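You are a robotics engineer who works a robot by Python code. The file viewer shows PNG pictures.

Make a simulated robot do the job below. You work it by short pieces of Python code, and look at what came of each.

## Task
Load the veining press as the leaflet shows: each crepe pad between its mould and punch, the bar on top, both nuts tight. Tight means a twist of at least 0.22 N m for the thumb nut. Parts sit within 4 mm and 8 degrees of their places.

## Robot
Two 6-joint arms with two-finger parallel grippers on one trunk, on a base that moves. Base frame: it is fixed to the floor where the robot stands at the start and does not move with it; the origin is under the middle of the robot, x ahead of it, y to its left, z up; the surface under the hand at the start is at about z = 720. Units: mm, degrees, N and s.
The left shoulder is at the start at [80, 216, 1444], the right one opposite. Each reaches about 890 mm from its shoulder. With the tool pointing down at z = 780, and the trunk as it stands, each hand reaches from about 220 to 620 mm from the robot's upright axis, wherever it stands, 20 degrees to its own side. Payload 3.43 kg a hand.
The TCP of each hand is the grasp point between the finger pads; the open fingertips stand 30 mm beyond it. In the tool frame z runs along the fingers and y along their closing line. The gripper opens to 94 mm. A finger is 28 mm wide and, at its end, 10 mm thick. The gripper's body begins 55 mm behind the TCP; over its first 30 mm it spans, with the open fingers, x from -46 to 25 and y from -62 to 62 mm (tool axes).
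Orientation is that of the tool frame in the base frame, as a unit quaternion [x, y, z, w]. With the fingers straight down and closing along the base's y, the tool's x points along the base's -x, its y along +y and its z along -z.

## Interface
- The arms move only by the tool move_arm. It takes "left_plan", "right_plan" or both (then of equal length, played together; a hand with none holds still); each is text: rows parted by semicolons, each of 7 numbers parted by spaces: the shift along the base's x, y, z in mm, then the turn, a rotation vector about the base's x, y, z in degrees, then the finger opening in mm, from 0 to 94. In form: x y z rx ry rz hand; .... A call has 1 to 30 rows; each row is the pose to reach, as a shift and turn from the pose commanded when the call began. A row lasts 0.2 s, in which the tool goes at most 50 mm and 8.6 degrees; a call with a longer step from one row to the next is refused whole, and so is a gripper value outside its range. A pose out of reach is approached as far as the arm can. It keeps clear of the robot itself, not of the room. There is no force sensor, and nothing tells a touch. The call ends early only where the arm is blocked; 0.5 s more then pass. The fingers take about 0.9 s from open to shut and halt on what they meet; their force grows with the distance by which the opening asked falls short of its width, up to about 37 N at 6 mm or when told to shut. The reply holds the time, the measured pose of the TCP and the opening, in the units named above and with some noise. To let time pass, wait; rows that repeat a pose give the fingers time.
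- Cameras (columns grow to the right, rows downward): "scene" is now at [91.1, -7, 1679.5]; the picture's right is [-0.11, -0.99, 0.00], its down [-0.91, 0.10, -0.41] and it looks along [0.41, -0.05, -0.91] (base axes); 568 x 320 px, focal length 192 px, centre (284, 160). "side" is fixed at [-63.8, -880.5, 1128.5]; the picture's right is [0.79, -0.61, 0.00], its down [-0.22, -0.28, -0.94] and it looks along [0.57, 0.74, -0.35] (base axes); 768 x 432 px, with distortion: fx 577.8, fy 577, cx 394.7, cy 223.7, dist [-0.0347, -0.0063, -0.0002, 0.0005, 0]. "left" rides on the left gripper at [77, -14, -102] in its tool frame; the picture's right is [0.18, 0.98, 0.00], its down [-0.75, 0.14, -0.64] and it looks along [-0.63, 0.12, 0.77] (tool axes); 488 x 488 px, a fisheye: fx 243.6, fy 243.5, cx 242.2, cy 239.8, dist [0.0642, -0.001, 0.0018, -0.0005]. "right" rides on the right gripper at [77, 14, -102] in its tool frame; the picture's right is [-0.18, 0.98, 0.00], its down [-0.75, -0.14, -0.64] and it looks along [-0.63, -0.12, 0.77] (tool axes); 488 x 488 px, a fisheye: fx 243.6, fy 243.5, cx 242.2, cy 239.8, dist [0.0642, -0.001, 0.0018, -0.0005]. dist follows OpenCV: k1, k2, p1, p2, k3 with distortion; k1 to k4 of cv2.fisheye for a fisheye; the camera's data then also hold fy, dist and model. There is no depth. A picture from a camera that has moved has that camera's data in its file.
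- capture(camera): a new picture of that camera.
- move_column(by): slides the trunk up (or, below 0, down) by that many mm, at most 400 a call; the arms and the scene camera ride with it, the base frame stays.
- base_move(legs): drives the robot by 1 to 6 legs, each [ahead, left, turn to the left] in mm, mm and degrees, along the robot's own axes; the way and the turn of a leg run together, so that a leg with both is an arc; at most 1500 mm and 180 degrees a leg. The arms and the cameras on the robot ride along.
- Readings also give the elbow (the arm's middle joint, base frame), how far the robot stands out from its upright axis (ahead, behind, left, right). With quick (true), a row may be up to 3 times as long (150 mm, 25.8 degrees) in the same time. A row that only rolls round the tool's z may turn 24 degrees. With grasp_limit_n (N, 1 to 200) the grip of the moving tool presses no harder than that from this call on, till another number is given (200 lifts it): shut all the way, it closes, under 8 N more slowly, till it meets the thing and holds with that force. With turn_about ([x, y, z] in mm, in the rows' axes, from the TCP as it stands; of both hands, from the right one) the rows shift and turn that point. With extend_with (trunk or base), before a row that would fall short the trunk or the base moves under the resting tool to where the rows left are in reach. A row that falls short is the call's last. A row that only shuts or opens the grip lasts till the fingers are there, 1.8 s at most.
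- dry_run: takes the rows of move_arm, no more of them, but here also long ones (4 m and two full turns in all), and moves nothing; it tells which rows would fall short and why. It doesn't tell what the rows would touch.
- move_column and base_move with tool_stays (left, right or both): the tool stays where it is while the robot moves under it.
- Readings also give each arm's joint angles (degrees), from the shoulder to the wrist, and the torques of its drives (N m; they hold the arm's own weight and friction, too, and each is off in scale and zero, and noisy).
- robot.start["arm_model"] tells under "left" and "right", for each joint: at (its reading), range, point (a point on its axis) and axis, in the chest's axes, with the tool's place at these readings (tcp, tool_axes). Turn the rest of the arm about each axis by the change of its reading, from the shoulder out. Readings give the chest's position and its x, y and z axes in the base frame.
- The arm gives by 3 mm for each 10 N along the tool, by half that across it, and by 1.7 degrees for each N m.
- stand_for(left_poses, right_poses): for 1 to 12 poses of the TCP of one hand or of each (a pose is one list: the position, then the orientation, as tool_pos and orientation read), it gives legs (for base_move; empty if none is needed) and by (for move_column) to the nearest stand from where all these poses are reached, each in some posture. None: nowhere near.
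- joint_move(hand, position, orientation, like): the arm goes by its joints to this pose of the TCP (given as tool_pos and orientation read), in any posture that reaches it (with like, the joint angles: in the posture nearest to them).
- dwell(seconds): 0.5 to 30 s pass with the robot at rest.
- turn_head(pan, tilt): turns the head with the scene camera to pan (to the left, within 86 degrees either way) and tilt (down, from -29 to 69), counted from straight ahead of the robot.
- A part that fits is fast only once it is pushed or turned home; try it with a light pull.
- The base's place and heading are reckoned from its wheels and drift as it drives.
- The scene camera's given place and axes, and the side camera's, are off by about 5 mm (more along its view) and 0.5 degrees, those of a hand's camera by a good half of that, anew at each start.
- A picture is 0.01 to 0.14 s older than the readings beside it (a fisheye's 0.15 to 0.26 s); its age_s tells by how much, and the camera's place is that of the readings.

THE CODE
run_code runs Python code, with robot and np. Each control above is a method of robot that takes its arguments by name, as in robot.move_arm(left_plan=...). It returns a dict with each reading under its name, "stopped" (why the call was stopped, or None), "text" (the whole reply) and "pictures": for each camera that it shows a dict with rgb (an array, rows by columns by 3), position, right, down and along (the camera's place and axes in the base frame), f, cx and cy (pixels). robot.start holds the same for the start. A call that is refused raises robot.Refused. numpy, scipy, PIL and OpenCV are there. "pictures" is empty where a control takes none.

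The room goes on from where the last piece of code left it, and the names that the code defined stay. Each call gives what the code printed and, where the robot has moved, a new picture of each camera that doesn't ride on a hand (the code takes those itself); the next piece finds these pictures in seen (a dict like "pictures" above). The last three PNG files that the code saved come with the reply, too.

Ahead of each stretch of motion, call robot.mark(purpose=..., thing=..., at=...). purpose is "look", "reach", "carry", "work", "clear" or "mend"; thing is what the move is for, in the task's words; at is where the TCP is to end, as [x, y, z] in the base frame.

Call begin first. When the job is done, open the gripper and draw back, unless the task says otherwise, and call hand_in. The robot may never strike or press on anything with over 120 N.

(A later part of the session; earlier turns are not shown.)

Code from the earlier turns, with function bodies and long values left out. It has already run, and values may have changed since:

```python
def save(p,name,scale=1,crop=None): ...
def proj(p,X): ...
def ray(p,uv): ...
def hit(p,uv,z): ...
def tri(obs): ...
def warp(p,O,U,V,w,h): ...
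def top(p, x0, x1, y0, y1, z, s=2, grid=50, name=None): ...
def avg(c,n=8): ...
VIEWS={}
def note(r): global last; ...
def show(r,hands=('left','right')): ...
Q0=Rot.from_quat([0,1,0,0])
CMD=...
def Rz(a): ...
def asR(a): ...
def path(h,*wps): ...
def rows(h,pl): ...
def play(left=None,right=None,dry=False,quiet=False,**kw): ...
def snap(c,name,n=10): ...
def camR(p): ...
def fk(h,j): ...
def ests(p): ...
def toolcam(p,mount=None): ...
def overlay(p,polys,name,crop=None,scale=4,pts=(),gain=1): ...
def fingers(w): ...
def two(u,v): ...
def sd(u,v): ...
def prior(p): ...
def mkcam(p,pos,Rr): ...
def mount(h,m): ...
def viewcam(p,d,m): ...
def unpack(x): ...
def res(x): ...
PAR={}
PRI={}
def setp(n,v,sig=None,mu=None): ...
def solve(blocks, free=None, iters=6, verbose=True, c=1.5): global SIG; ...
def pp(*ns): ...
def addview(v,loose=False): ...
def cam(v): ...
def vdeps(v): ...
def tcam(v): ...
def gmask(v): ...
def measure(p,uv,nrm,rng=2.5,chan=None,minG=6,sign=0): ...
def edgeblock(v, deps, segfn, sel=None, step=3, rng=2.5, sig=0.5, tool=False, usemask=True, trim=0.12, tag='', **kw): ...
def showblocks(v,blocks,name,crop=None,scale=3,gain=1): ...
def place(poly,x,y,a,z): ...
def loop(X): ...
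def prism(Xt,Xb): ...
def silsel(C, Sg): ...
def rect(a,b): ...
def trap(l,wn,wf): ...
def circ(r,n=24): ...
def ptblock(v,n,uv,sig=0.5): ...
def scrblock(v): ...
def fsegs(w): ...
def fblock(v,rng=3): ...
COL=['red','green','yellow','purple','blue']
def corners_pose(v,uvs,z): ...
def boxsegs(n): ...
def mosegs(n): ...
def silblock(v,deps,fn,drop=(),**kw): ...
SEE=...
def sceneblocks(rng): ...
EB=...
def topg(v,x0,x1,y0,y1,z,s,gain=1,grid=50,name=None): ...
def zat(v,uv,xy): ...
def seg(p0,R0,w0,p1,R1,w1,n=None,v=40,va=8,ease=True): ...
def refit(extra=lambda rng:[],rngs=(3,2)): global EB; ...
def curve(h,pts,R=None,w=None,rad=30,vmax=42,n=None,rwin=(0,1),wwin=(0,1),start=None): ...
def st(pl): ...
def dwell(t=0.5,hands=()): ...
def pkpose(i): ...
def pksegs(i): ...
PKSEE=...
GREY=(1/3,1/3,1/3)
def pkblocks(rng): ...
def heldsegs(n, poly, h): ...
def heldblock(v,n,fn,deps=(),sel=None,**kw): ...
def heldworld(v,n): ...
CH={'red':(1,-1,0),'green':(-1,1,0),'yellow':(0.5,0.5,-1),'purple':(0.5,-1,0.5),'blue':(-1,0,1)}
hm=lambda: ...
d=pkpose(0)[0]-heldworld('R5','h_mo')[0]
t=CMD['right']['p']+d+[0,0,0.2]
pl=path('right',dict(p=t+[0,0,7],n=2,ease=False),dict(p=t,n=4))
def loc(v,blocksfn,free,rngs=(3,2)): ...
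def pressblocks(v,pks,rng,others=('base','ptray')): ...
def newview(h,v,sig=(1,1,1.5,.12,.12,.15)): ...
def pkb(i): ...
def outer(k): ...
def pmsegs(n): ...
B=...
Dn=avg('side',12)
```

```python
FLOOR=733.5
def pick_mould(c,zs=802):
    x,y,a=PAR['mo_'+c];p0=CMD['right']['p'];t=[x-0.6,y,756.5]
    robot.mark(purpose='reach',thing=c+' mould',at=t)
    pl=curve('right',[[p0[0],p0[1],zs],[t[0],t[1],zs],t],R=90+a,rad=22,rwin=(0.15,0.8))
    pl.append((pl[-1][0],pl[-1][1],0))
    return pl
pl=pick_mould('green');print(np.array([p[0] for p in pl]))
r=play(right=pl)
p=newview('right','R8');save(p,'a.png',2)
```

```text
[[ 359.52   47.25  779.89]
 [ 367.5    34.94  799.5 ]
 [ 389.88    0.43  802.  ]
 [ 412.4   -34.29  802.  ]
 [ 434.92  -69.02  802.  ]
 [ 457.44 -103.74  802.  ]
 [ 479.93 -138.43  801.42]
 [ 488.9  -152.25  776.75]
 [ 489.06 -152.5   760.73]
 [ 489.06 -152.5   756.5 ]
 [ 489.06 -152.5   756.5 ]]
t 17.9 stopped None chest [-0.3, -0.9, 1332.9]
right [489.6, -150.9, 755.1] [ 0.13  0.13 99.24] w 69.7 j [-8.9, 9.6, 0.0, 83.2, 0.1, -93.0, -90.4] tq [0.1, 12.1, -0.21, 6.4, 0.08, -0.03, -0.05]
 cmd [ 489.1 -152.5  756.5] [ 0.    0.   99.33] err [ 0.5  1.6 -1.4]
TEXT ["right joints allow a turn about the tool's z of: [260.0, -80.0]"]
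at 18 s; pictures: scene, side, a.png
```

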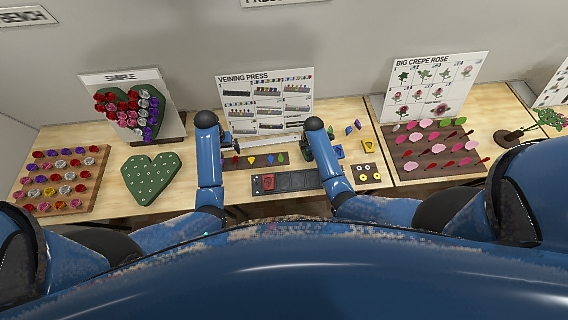

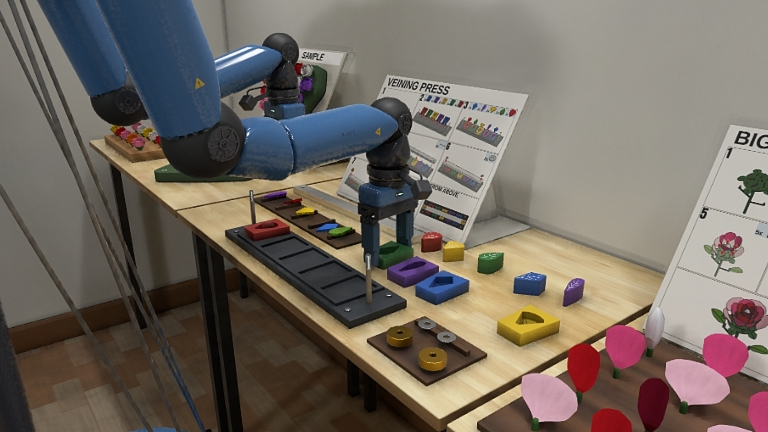

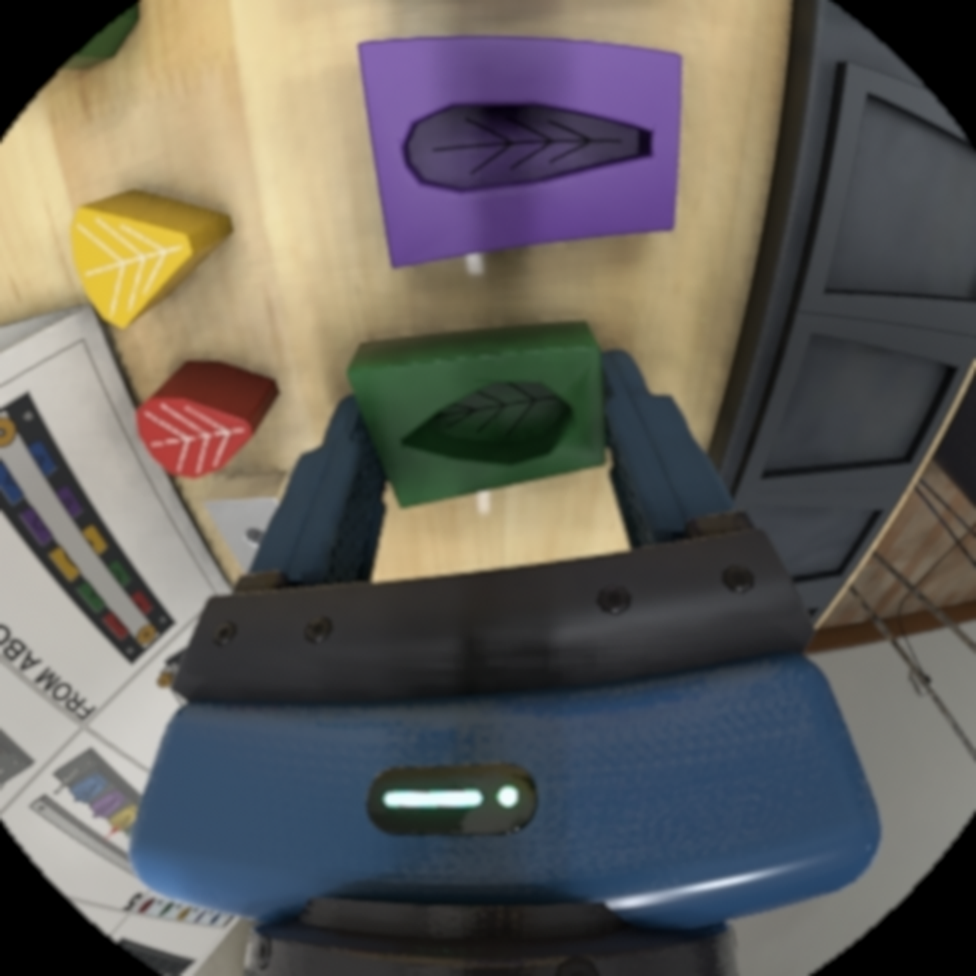

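```python
SEE['R8']='purple base';PKSEE['R8']={4:[0,2,3],3:[0,1,2,3],2:[0,1,2,3]}
def inhand_mould(v,c,extra=None):
    pos,Rt=cam(v)['T'];setp('h_mo',[0,0,pos[2]-PAR['zt'][0],-90,0,0],[2,2,.1,2,.2,.2])
    B=loc(v,lambda rng:[heldblock(v,'h_mo',hm,['ms'],rng=rng,minG=6)],['h_mo']);pp('h_mo');return B
refit(lambda rng:pkblocks(rng),(3,2,2))
pp('m_right','zt','ms','base','pk','mo_purple','mo_blue','mo_yellow','v_R8');print(cam('R8')['T'][0])
B=inhand_mould('R8','green')
a=showblocks('R8',EB+B,'a.png',(140,0,488,300),3.5,1.6)
def place_target(c,z):
    i=COL.index(c);pc,a=pkpose(i);q=PAR['h_mo'];yaw=a-q[3];Rt=Rz(yaw)*Q0
    return np.array([pc[0],pc[1],z])-Rt.apply(q[:3]),yaw
def carry_mould(c,zs=802,via=None):
    t,yaw=place_target(c,744);t=t-[0.7,0.7,0.8];p0=CMD['right']['p']
    robot.mark(purpose='carry',thing=c+' mould',at=list(t-[0,0,10]))
    pl=curve('right',[[p0[0],p0[1],zs]]+([via] if via is not None else [])+[[t[0],t[1],zs],t],R=yaw,rad=22,rwin=(0.15,0.85),vmax=36)
    play(right=pl,quiet=True);dwell(0.5,['right']);print('cmd',t,yaw)
def hover_mould(v,c,pks,others):
    i=COL.index(c);newview('right',v)
    PRI['h_mo']=(PAR['h_mo'].copy(),np.array([.3,.3,.1,.3,.2,.2]))
    B=loc(v,lambda rng:pressblocks(v,pks,rng,others)+[heldblock(v,'h_mo',hm,['ms'],rng=min(rng,2),chan=CH[c],minG=4)],['v_'+v,'h_mo'],(3,2,2))
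    pp('v_'+v,'h_mo');w,rv=heldworld(v,'h_mo');pc,a=pkpose(i);d=np.array([pc[0],pc[1],FLOOR])-w;print('tcp',cam(v)['T'][0],'d',d,'rot',rv,a)
    showblocks(v,B,'b.png',(60,0,400,300),3.5,1.6);return d,a-rv[2]
carry_mould('green')
d,da=hover_mould('R9','green',{1:[0],2:[0,1,2,3],3:[1,2,3]},('base','ptray'))
```

```text
m_right [ 2.5   0.03  0.29 -0.06 -0.07  0.21] +- [0.33 0.16 0.55 0.04 0.05 0.06]
zt [719.56] +- [0.6]
ms [69.33 41.56 53.31 18.83] +- [0.1  0.1  0.11 0.12]
base [359.84 -88.96  -0.02  99.03 429.35  12.32] +- [0.31 0.27 0.05 0.14 0.42 0.18]
pk [-0.   -0.   68.12 72.36 44.13 56.2   5.36] +- [0.01 0.01 0.07 0.1  0.14 0.13 0.14]
mo_purple [ 479.93 -229.03    2.92] +- [0.31 0.29 0.11]
mo_blue [ 479.98 -299.16    7.3 ] +- [0.32 0.29 0.24]
mo_yellow [ 494.63 -454.09   -2.57] +- [0.37 0.35 0.09]
v_R8 [ 1.7   0.48 -0.29  0.06  0.1  -0.04] +- [0.32 0.31 0.28 0.09 0.07 0.07]
[ 491.08 -151.39  755.54]
h_mo [  1.09  -0.32  36.19 -89.98   0.01   0.27] +- [0.07 0.13 0.09 0.19 0.19 0.19]
TEXT ["right joints allow a turn about the tool's z of: [220.0, -110.0]"]
t 20.8 stopped None chest [-0.3, 0.7, 1333.3]
right [358.7, -20.9, 779.2] [ 0.25  0.38 90.16] w 69.7 j [-34.9, -2.6, 0.0, 101.9, 0.1, -99.6, -55.1] tq [0.13, 8.82, -0.29, 7.05, 0.06, -0.02, -0.04]
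cmd [358.85 -20.45 779.39] 89.95468451049742
v_R9 [-0.2  -0.5  -0.36 -0.14 -0.09  0.04] +- [0.09 0.08 0.13 0.09 0.07 0.04]
h_mo [  0.94   0.07  35.99 -89.39   0.11  -0.03] +- [0.08 0.12 0.09 0.2  0.18 0.19]
tcp [358.2  -21.15 779.02] d [ 1.84  1.39 -9.54] rot [-0.18  0.07  0.77] -0.02276921781363938
at 21 s; pictures: scene, side, a.png, b.png
```

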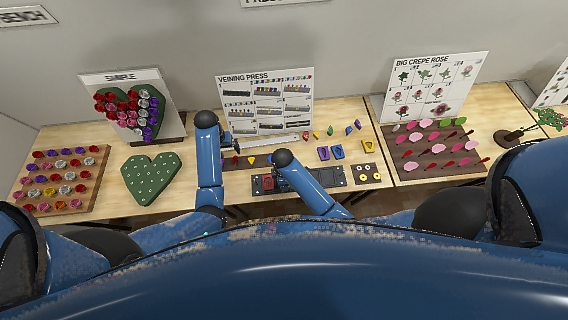

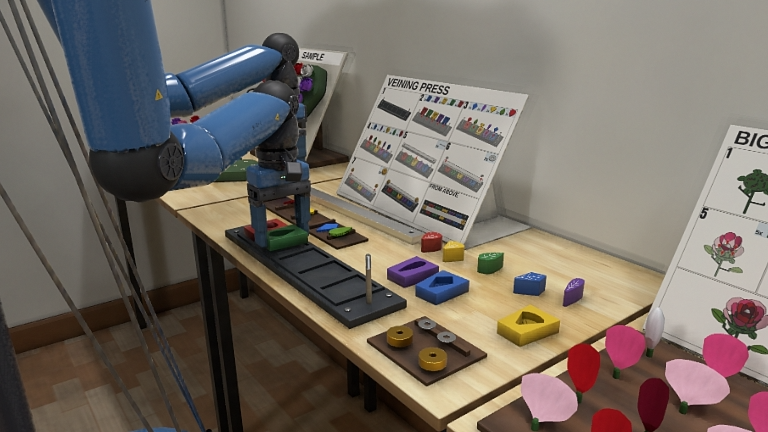

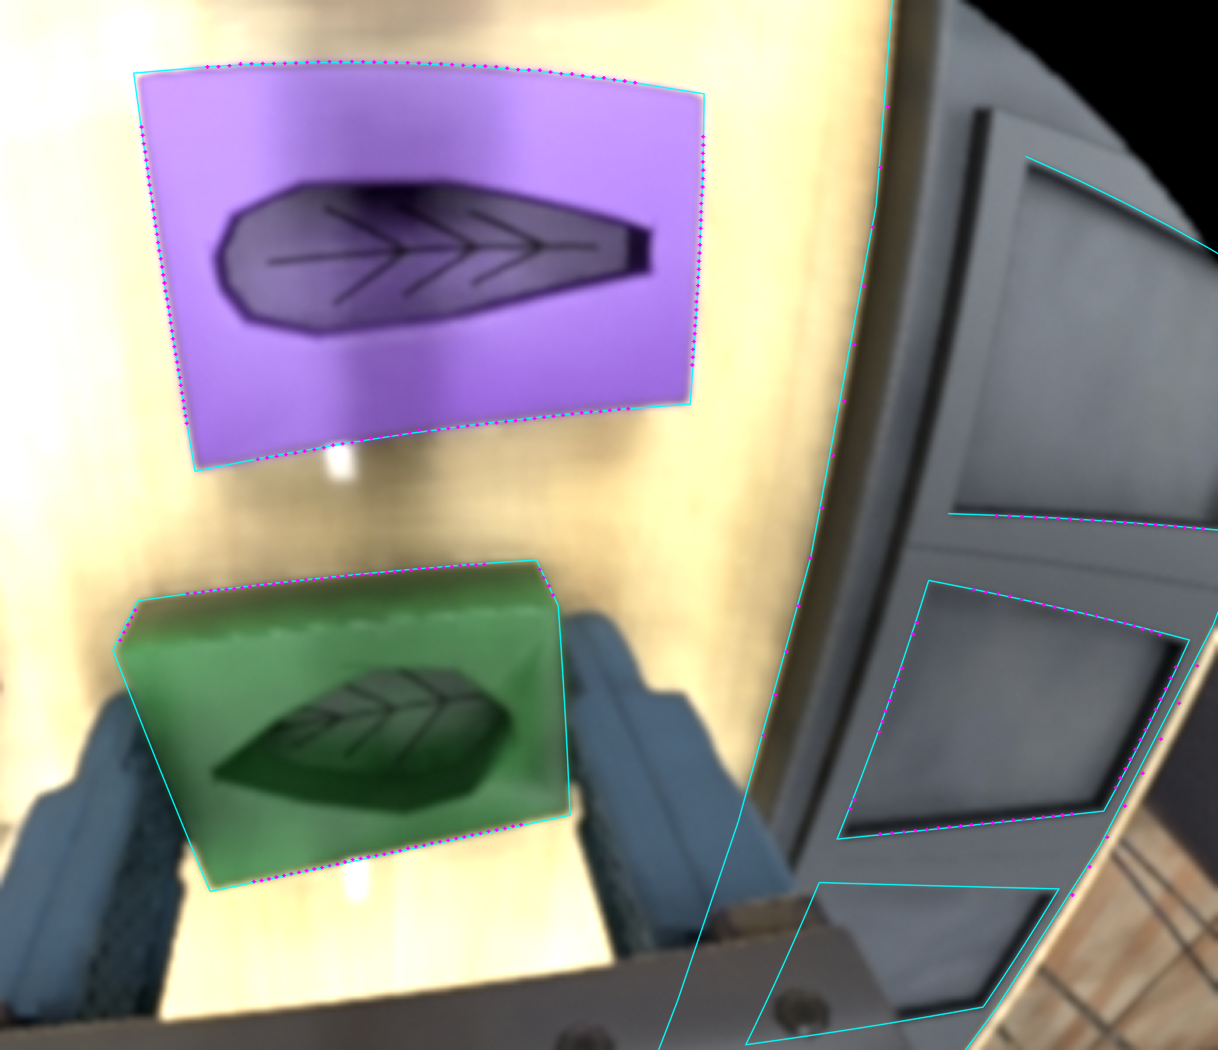

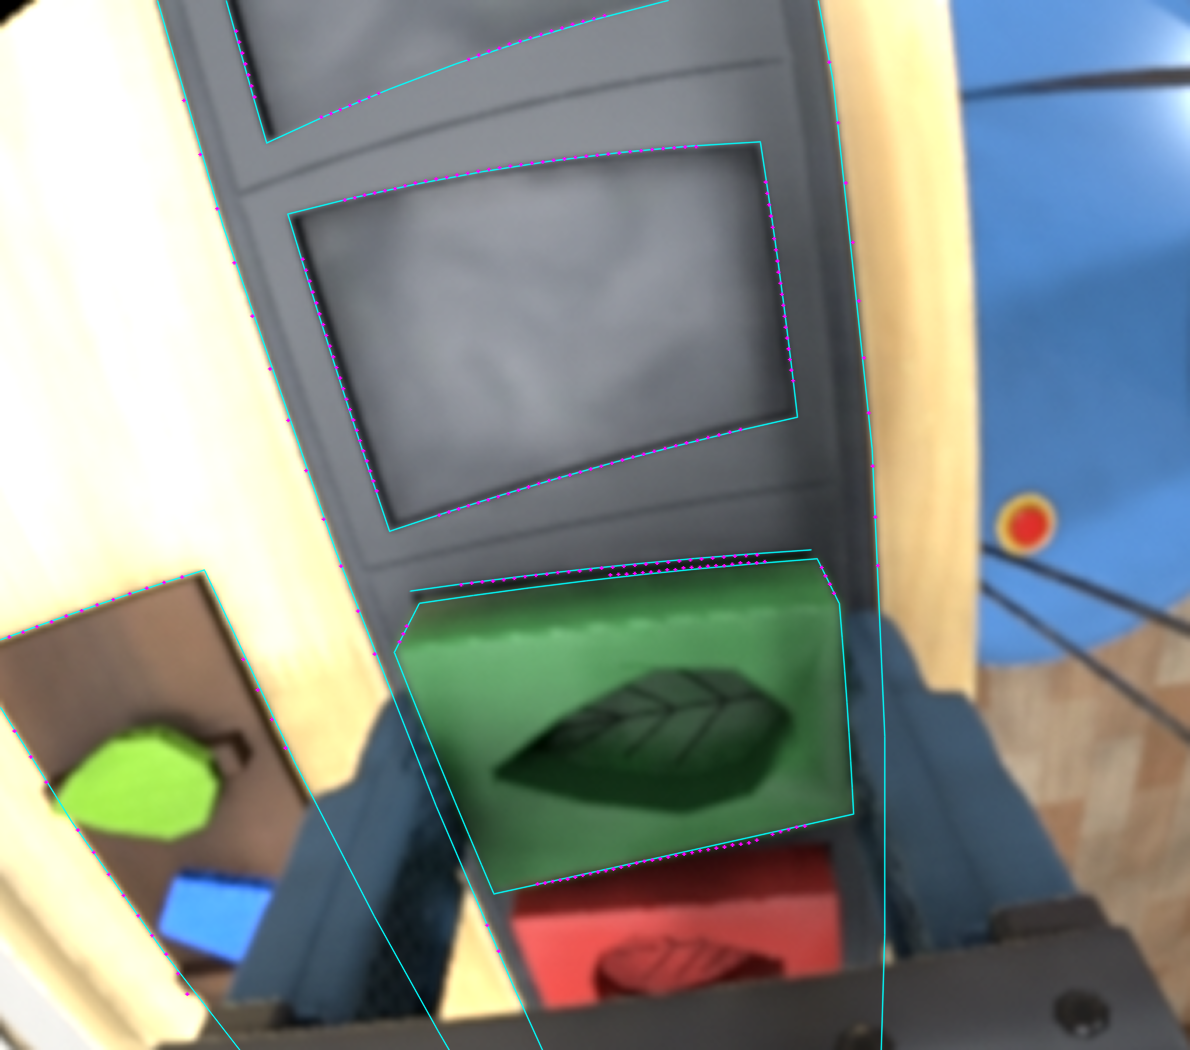

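```python
def tool_d(v,c):
    w,rv=heldworld(v,'h_mo');pc,a=pkpose(COL.index(c));return np.array([pc[0],pc[1],FLOOR])-w,a-rv[2]
def lower_mould(v,c,d,da,pks,others):
    t=CMD['right']['p']+d+[0,0,-0.5];Rn=Rz(da)*CMD['right']['R']
    pl=path('right',dict(p=t+[0,0,6],R=Rn,n=2,ease=False),dict(p=t+[0,0,4.5],n=1),dict(p=t,n=3))
    r=play(right=pl);newview('right',v)
    B=loc(v,lambda rng:pressblocks(v,pks,rng,others),['v_'+v],(3,2,2))
    print('tcp',cam(v)['T'][0],'left to go',tool_d(v,c));showblocks(v,B,'b.png',(140,60,360,300),4,1.6)
PAR['h_mo'][:]=[1.09,-0.1,36.1,-90,0,0]
d,da=tool_d('R9','green');print(d,da)
lower_mould('R10','green',d,da,{2:[0,1,2,3],3:[1,2,3]},('base','ptray'))
```

```text
[ 1.68  1.54 -9.43] -0.18256702919939002
t 22.2 stopped None chest [0.1, 0.1, 1333.6]
right [360.0, -18.9, 769.3] [ 0.    0.25 89.92] w 69.7 j [-35.2, -2.2, 0.0, 99.8, -0.1, -97.8, -54.7] tq [0.01, 8.5, -0.26, 5.81, 0.32, 0.68, 0.02]
 cmd [360.5 -18.9 769.5] [ 0.    0.   89.77] err [-0.5  0.  -0.2]
TEXT ["right joints allow a turn about the tool's z of: [220.0, -110.0]"]
tcp [360.33 -19.2  770.91] left to go (array([-0.52, -0.41, -1.32]), np.float64(0.13364914552927656))
at 22 s; pictures: scene, side, b.png
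```

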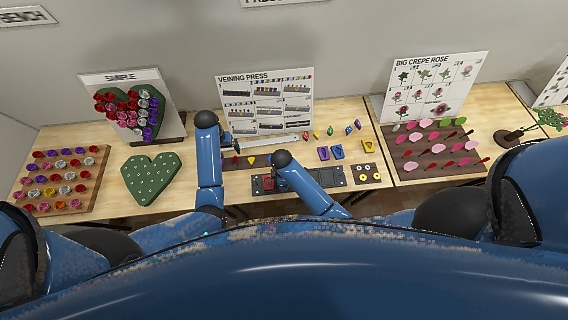

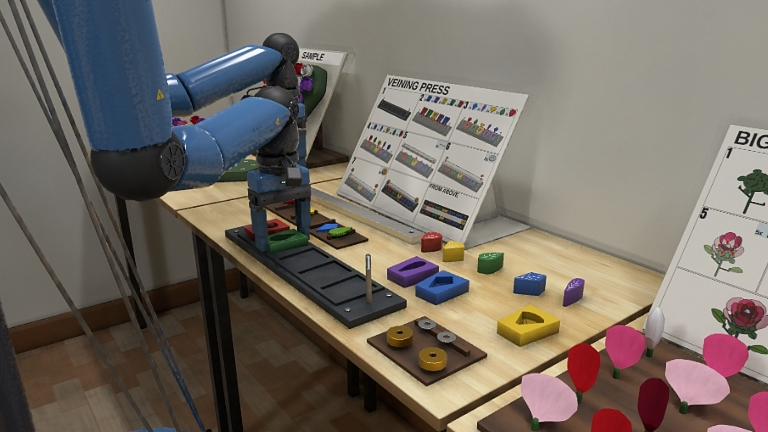

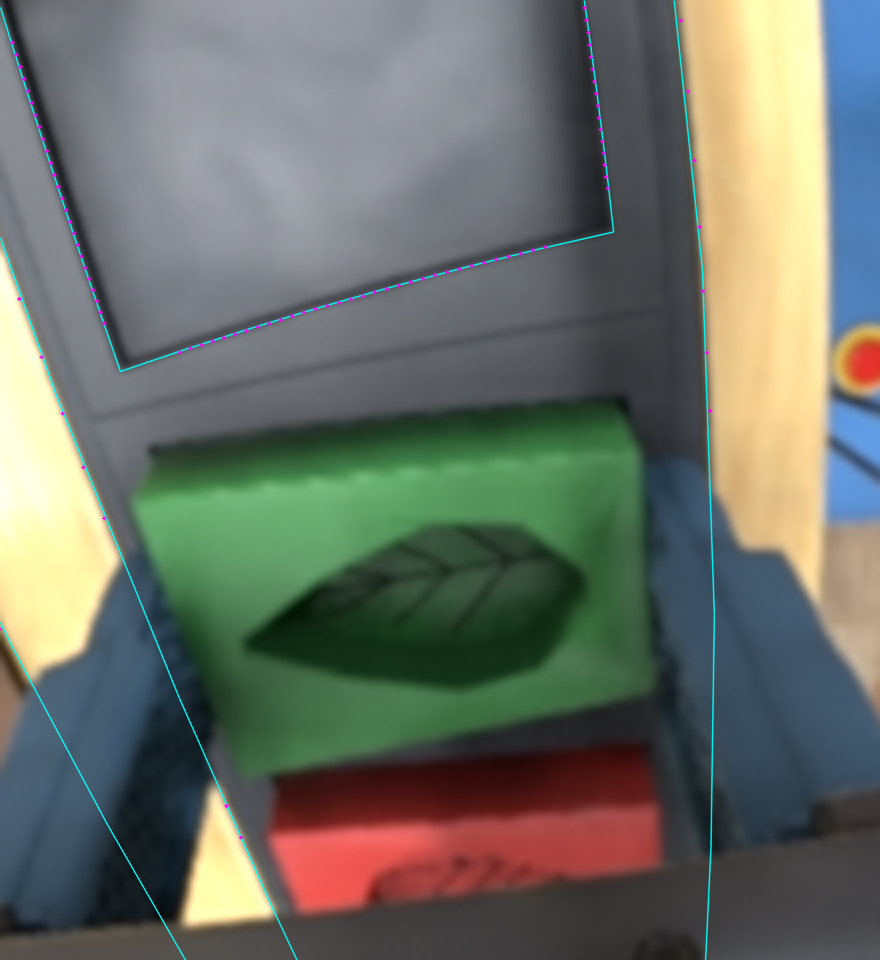

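```python
FLOOR=734.0
def release_mould(v,c,pks,others):
    robot.mark(purpose='clear',thing=c+' mould',at=list(CMD['right']['p']))
    play(right=path('right',dict(w=84,n=1)),quiet=True);newview('right',v)
    pc,a=pkpose(COL.index(c));n='pm_'+c;setp(n,[pc[0],pc[1],0,734],[3,3,3,3])
    B=loc(v,lambda rng:pressblocks(v,pks,rng,others)+[edgeblock(v,[n,'ms'],lambda:pmsegs(n),sel=[1,2,3],rng=rng,chan=CH[c],minG=4,usemask=False)],['v_'+v,n])
    pp(n);print('pocket',pc,'tcp',cam(v)['T'][0]);showblocks(v,B,'b.png',(140,60,360,300),4,1.6)
    return abs(PAR[n][3]-735)<1.6 and np.linalg.norm(PAR[n][:2]-pc[:2])<1.6
ok=release_mould('R11','green',{2:[0,1,2,3],3:[1,2,3]},('base','ptray'))
pl=pick_mould('yellow',zs=806);print(np.array([p[0] for p in pl]))
```

```text
TEXT ["right joints allow a turn about the tool's z of: [220.0, -110.0]"]
pm_green [359.92 -20.67   0.49 734.83] +- [0.08 0.16 0.2  0.2 ]
pocket [359.87 -20.84 731.88] tcp [359.43 -18.47 769.67]
[[ 360.53  -18.91  778.98]
 [ 363.22  -27.7   801.04]
 [ 374.62  -64.84  806.  ]
 [ 386.25 -102.75  806.  ]
 [ 397.87 -140.65  806.  ]
 [ 409.5  -178.55  806.  ]
 [ 421.13 -216.46  806.  ]
 [ 432.76 -254.36  806.  ]
 [ 444.39 -292.26  806.  ]
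 [ 456.02 -330.17  806.  ]
 [ 467.64 -368.07  806.  ]
 [ 479.27 -405.97  806.  ]
 [ 490.75 -443.41  803.22]
 [ 494.01 -454.    775.91]
 [ 494.03 -454.09  760.56]
 [ 494.03 -454.09  756.5 ]
 [ 494.03 -454.09  756.5 ]]
at 23 s; pictures: scene, side, b.png
```

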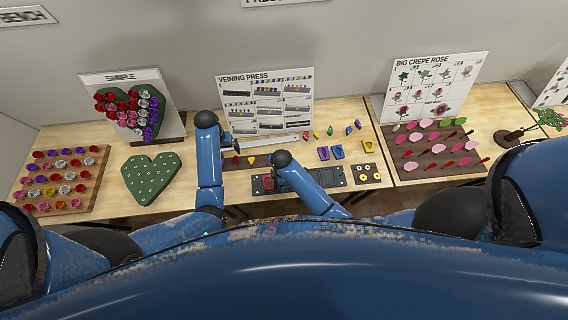

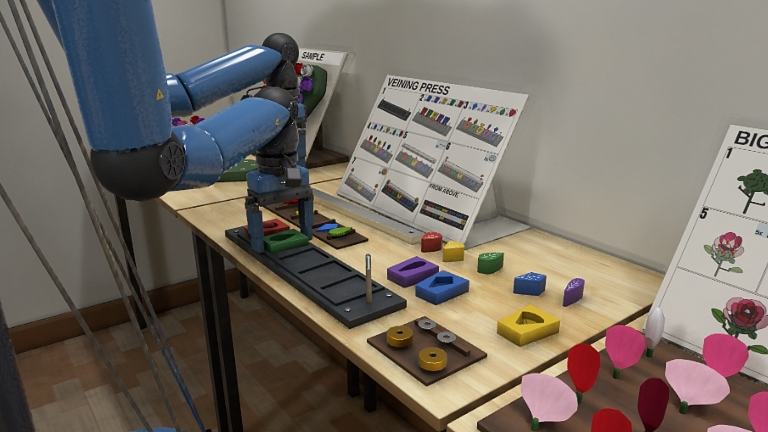

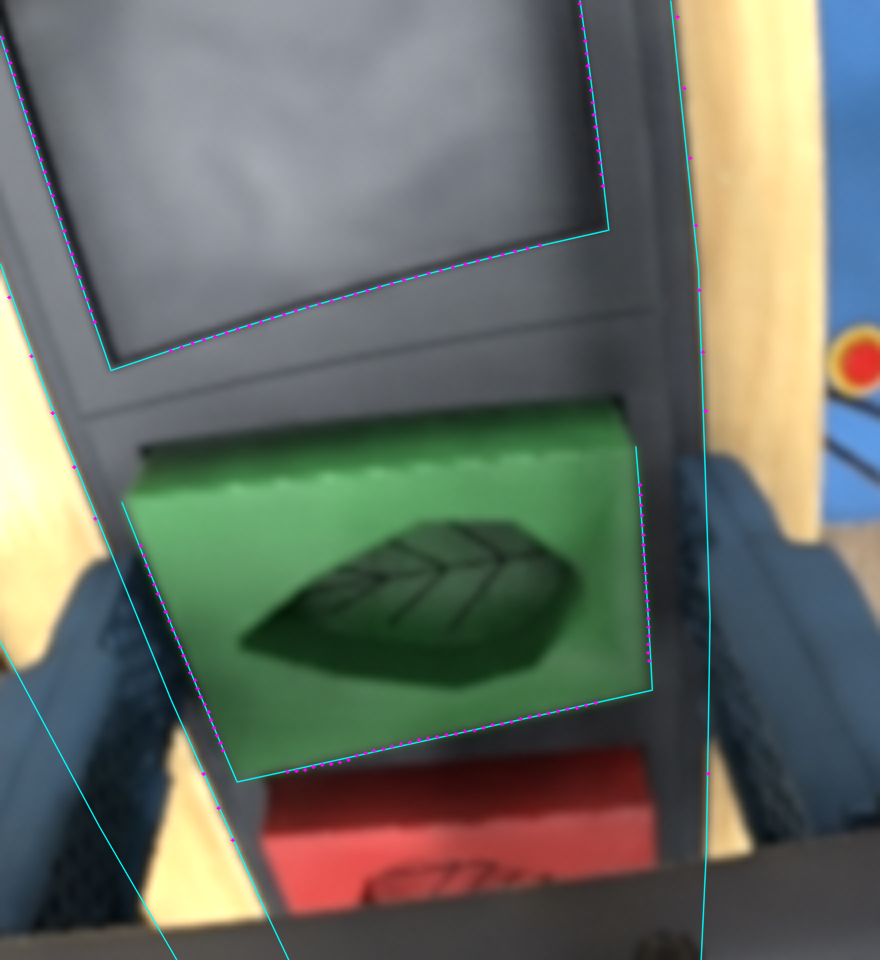

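```python
def pick_mould(c,zs=802,via=None):
    x,y,a=PAR['mo_'+c];p0=CMD['right']['p'];t=[x-0.6,y,757]
    robot.mark(purpose='reach',thing=c+' mould',at=t)
    pl=curve('right',[[p0[0],p0[1],zs]]+([via] if via is not None else [])+[[t[0],t[1],zs],t],R=90+a,rad=22,rwin=(0.15,0.8),vmax=38)
    pl.append((pl[-1][0],pl[-1][1],0))
    return play(right=pl)
r=pick_mould('yellow',via=[462,-255,806])
p=newview('right','R12');save(p,'a.png',2)
```

```text
t 27.9 stopped None chest [1.6, -0.2, 1333.0]
right [495.2, -454.0, 755.7] [-0.25  0.   87.57] w 69.8 j [29.9, 20.5, 0.0, 68.0, 0.0, -88.4, -117.4] tq [-0.03, 15.79, -0.32, 7.14, 0.04, -0.01, -0.02]
 cmd [ 494.  -454.1  757. ] [ 0.    0.   87.43] err [ 1.2  0.1 -1.3]
TEXT ["right joints allow a turn about the tool's z of: [290.0, -50.0]"]
at 28 s; pictures: scene, side, a.png
```

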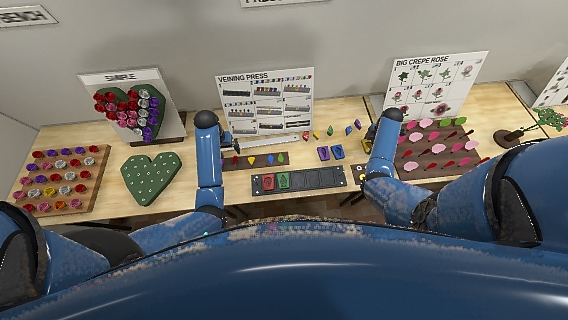

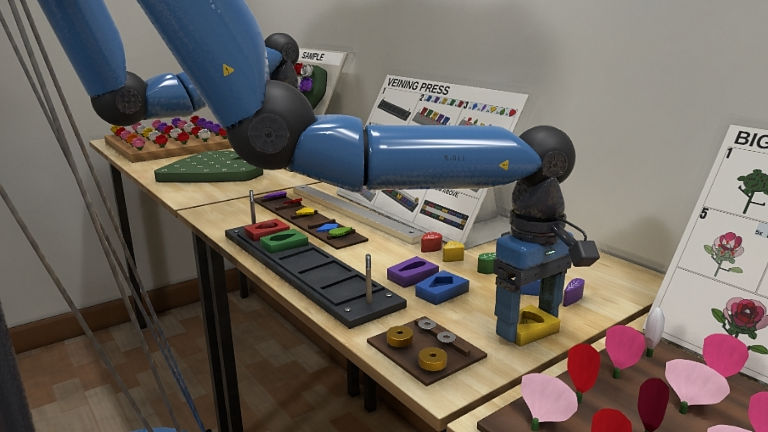

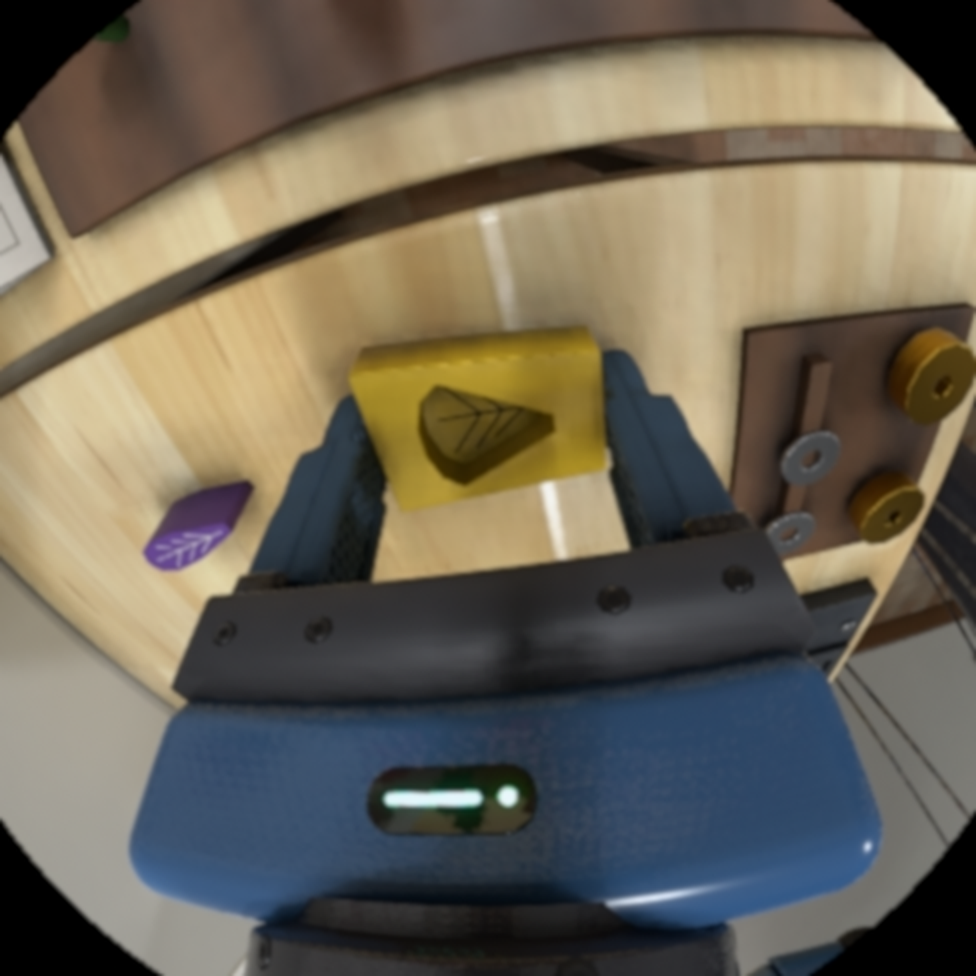

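```python
B0=loc('R12',lambda rng:pressblocks('R12',{},rng,('ntray',)),['v_R12']);pp('v_R12');print(cam('R12')['T'][0])
def inhand_mould(v,c):
    pos,Rt=cam(v)['T'];setp('h_mo',[0,0,pos[2]-PAR['zt'][0],-90,0,0],[2,.1,.2,.1,.1,.1])
    B=loc(v,lambda rng:[heldblock(v,'h_mo',hm,['ms'],rng=rng,minG=6)],['h_mo']);pp('h_mo');return B
B=inhand_mould('R12','yellow');a=showblocks('R12',B0+B,'a.png',(140,100,488,300),3.5,1.2)
def carry_mould(c,zs=802,via=None):
    t,yaw=place_target(c,745);p0=CMD['right']['p']
    robot.mark(purpose='carry',thing=c+' mould',at=list(t-[0,0,11]))
    pl=curve('right',[[p0[0],p0[1],zs]]+([via] if via is not None else [])+[[t[0],t[1],zs],t],R=yaw,rad=22,rwin=(0.15,0.85),vmax=36)
    play(right=pl,quiet=True);dwell(0.5,['right']);print('cmd',t,yaw)
def hover_mould(v,c,pks,others):
    newview('right',v)
    B=loc(v,lambda rng:pressblocks(v,pks,rng,others),['v_'+v],(3,2,2))
    B+=[heldblock(v,'h_mo',hm,['ms'],rng=2,chan=CH[c],minG=4)]
    pp('v_'+v);d,da=tool_d(v,c);print('tcp',cam(v)['T'][0],'d',d,da)
    showblocks(v,B,'b.png',(60,0,400,300),3.5,1.6);return d,da
carry_mould('yellow',via=[455,-255,804])
d,da=hover_mould('R13','yellow',{2:[0],3:[0,1,2,3],4:[1,2,3]},('base',))
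```

```text
v_R12 [ 0.39 -0.78 -0.48 -0.01  0.01  0.  ] +- [0.24 0.35 0.55 0.12 0.11 0.11]
[ 495.31 -454.89  755.99]
h_mo [ -0.75  -0.03  36.59 -89.99   0.01   0.  ] +- [0.09 0.08 0.14 0.09 0.09 0.1 ]
TEXT ["right joints allow a turn about the tool's z of: [230.0, -100.0]"]
t 31.9 stopped None chest [1.5, 0.0, 1333.0]
right [358.0, -89.5, 779.9] [-0.13 -0.25 89.84] w 69.8 j [-24.4, -8.0, 0.0, 107.7, -0.1, -99.5, -65.5] tq [0.14, 7.03, -0.3, 7.09, 0.07, -0.01, -0.05]
cmd [359.81 -89.7  781.59] 89.96678295224272
v_R13 [ 0.06  0.    0.   -0.12  0.01  0.09] +- [0.13 0.1  0.14 0.1  0.11 0.06]
tcp [359.46 -89.56 780.99] d [  0.21  -0.08 -10.39] 0.006944679263508086
at 32 s; pictures: scene, side, a.png, b.png
```

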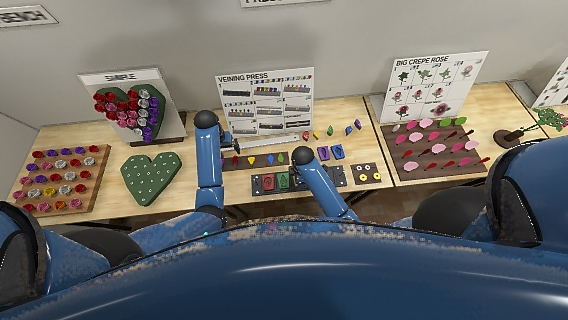

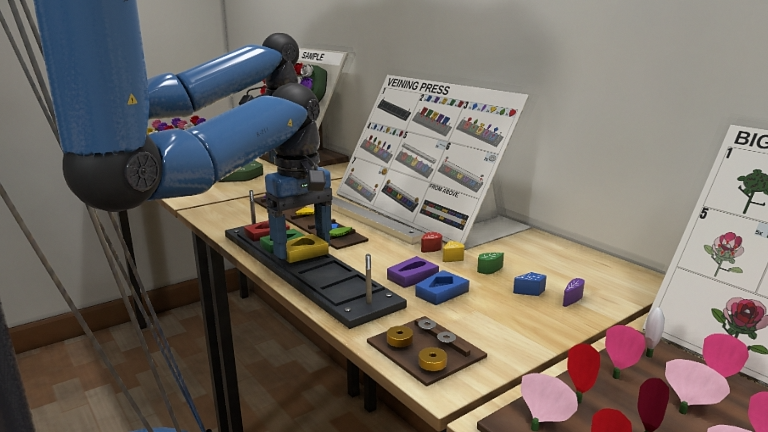

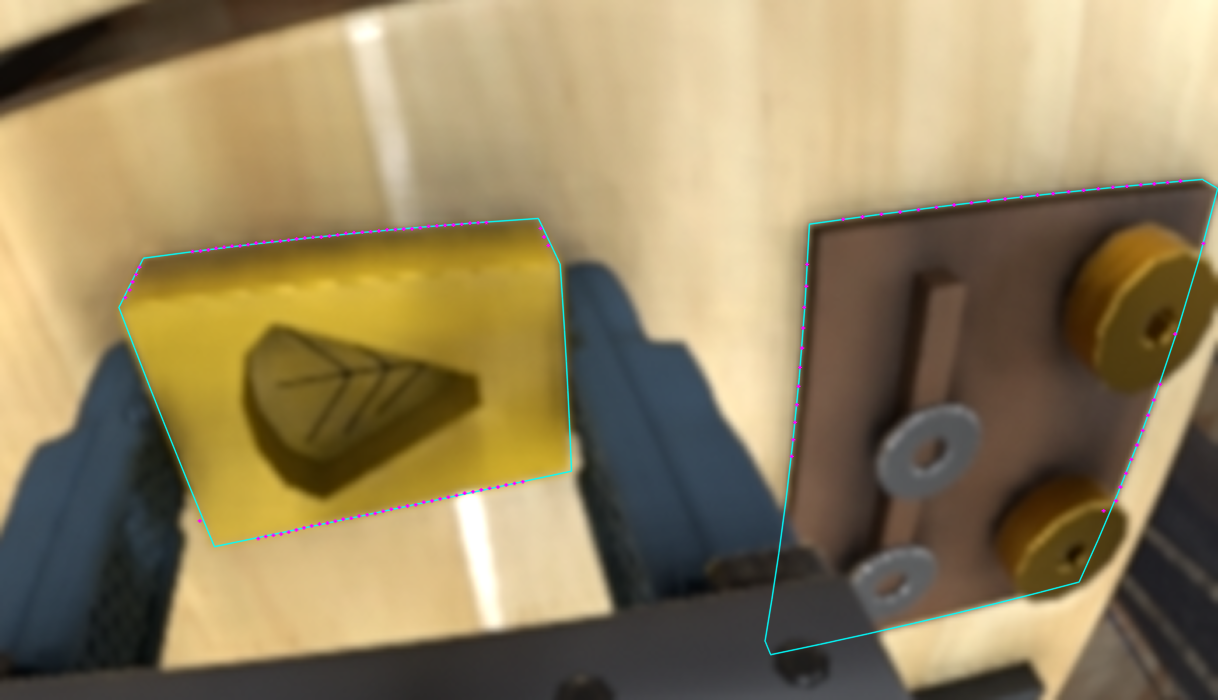

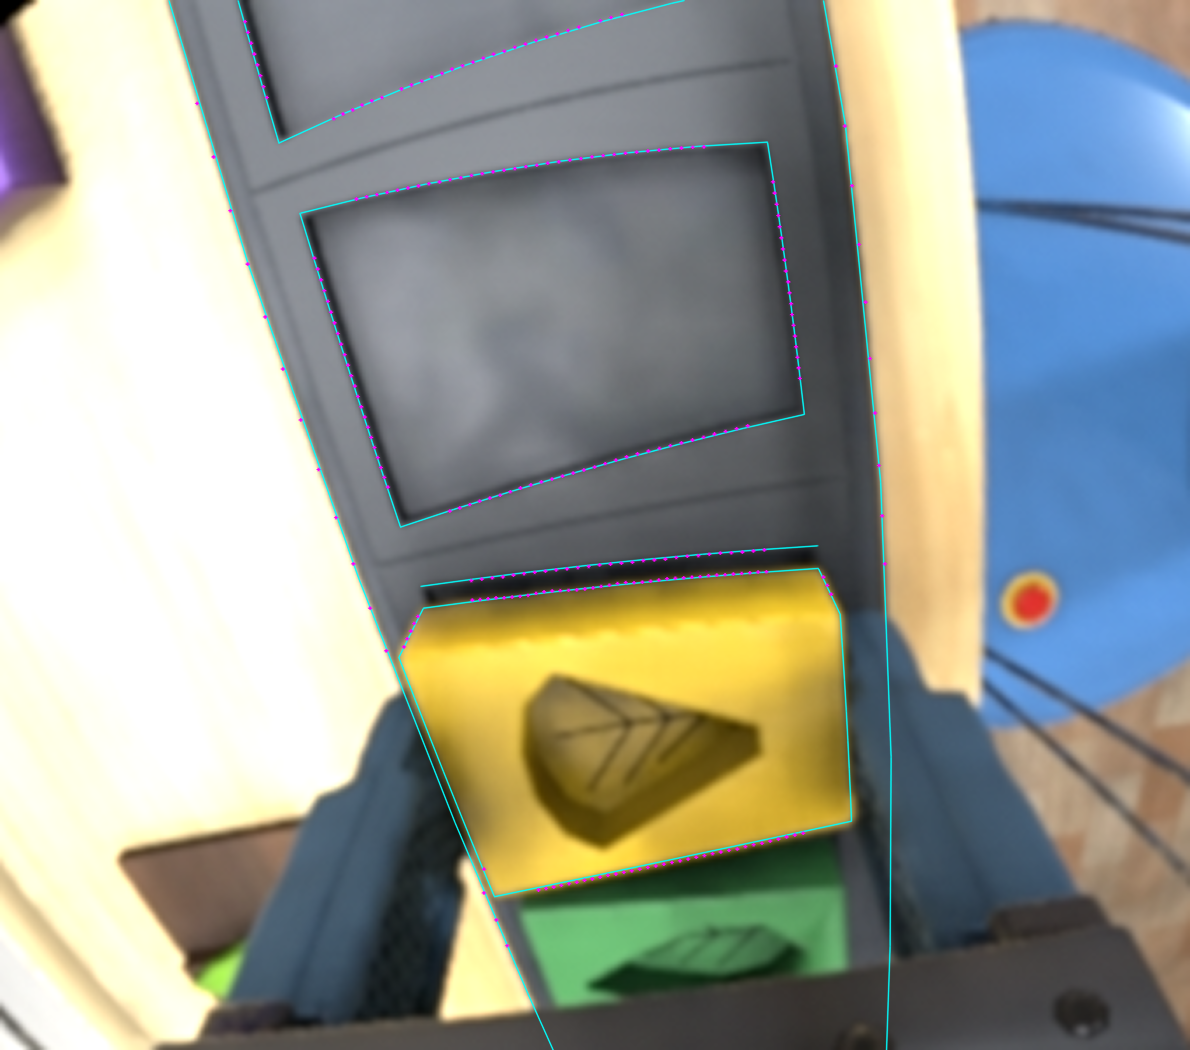

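```python
pks={3:[0,1,2,3],4:[1,2,3]}
lower_mould('R14','yellow',d,da,pks,('base',))
if abs(tool_d('R14','yellow')[0][2])<1.7: print(release_mould('R15','yellow',pks,('base',)))
```

```text
t 33.6 stopped None chest [1.3, 0.1, 1333.0]
right [359.3, -89.6, 770.2] [-0.13 -0.25 89.84] w 69.8 j [-24.2, -8.1, 0.0, 105.8, -0.1, -97.5, -65.7] tq [0.38, 7.19, -0.3, 6.74, 0.07, 0.1, -0.1]
 cmd [360.  -89.8 770.7] [ 0.    0.   89.97] err [-0.7  0.2 -0.5]
TEXT ["right joints allow a turn about the tool's z of: [230.0, -100.0]"]
tcp [360.42 -90.43 770.7 ] left to go (array([-0.72,  0.71, -0.11]), np.float64(-0.01056895623337679))
TEXT ["right joints allow a turn about the tool's z of: [230.0, -100.0]"]
pm_yellow [359.95 -90.43   0.21 735.27] +- [0.1  0.17 0.21 0.22]
pocket [359.84 -88.96 731.88] tcp [359.72 -90.42 770.36]
True
at 34 s; pictures: scene, side, b.png
```

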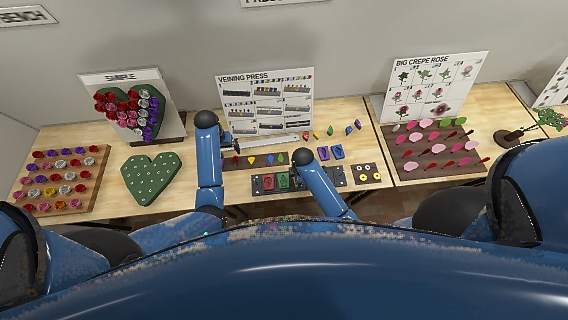

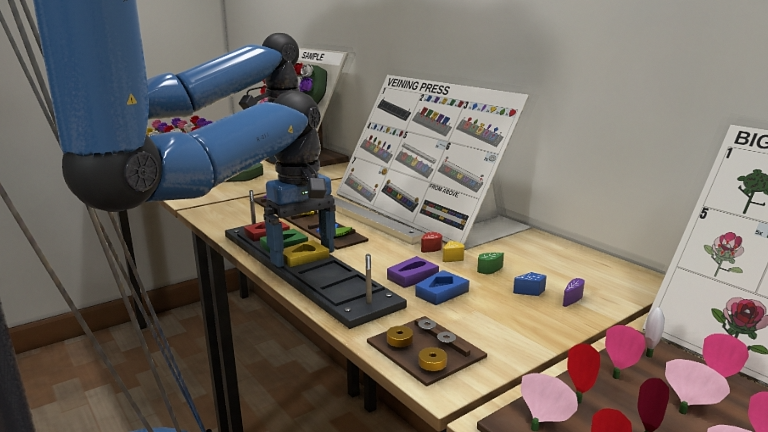

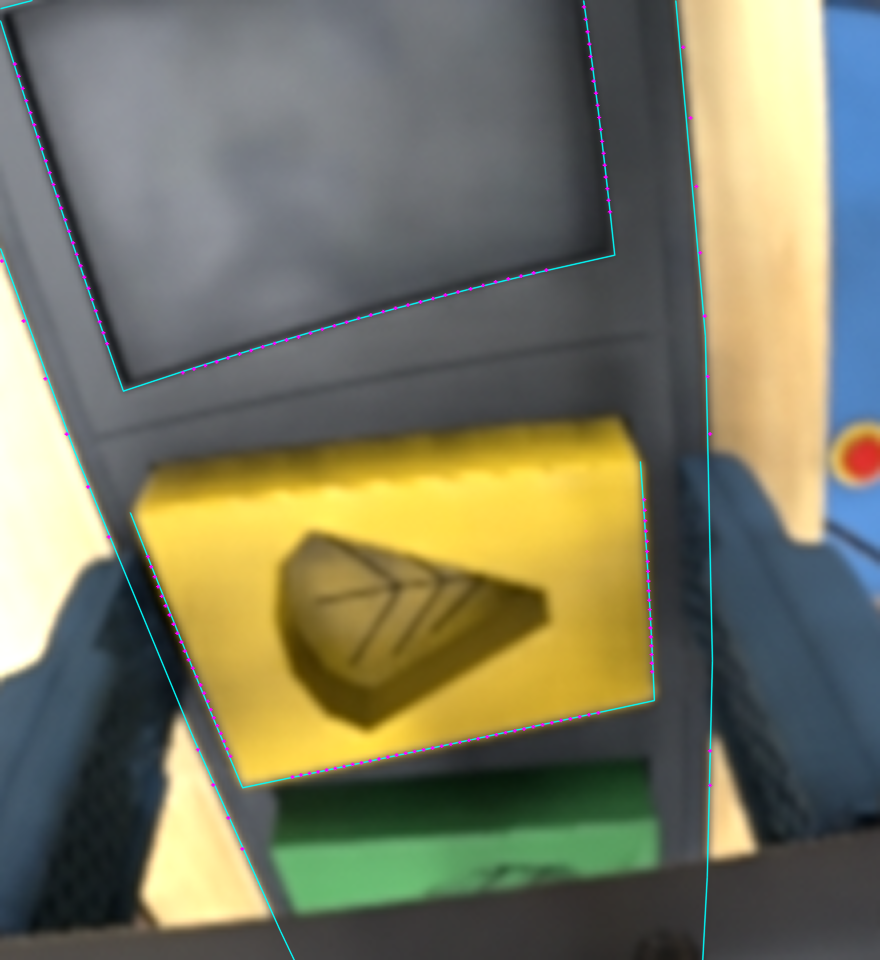

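```python
def sidesnap(v,n=12):
    p=snap('side',v,n);setp('v_'+v,PAR['v_D'],0.0001);return p
sidesnap('D15')
def idealm(c,z=734.0):
    pc,a=pkpose(COL.index(c));l,wn,wf,h=PAR['ms'];q=trap(l,wn,wf);return prism(place(q,pc[0],pc[1],a,z+h),place(q,pc[0],pc[1],a,737.2))
a=overlay(cam('D15'),[e for c in COL[:3] for e in idealm(c)[[0,1,2,3,4,7,8]]],'a.png',(235,205,355,285),10)
a=overlay(cam('D15'),[],'b.png',(235,205,355,285),10,gain=1.5)
```

```text
at 34 s; pictures: a.png, b.png
```

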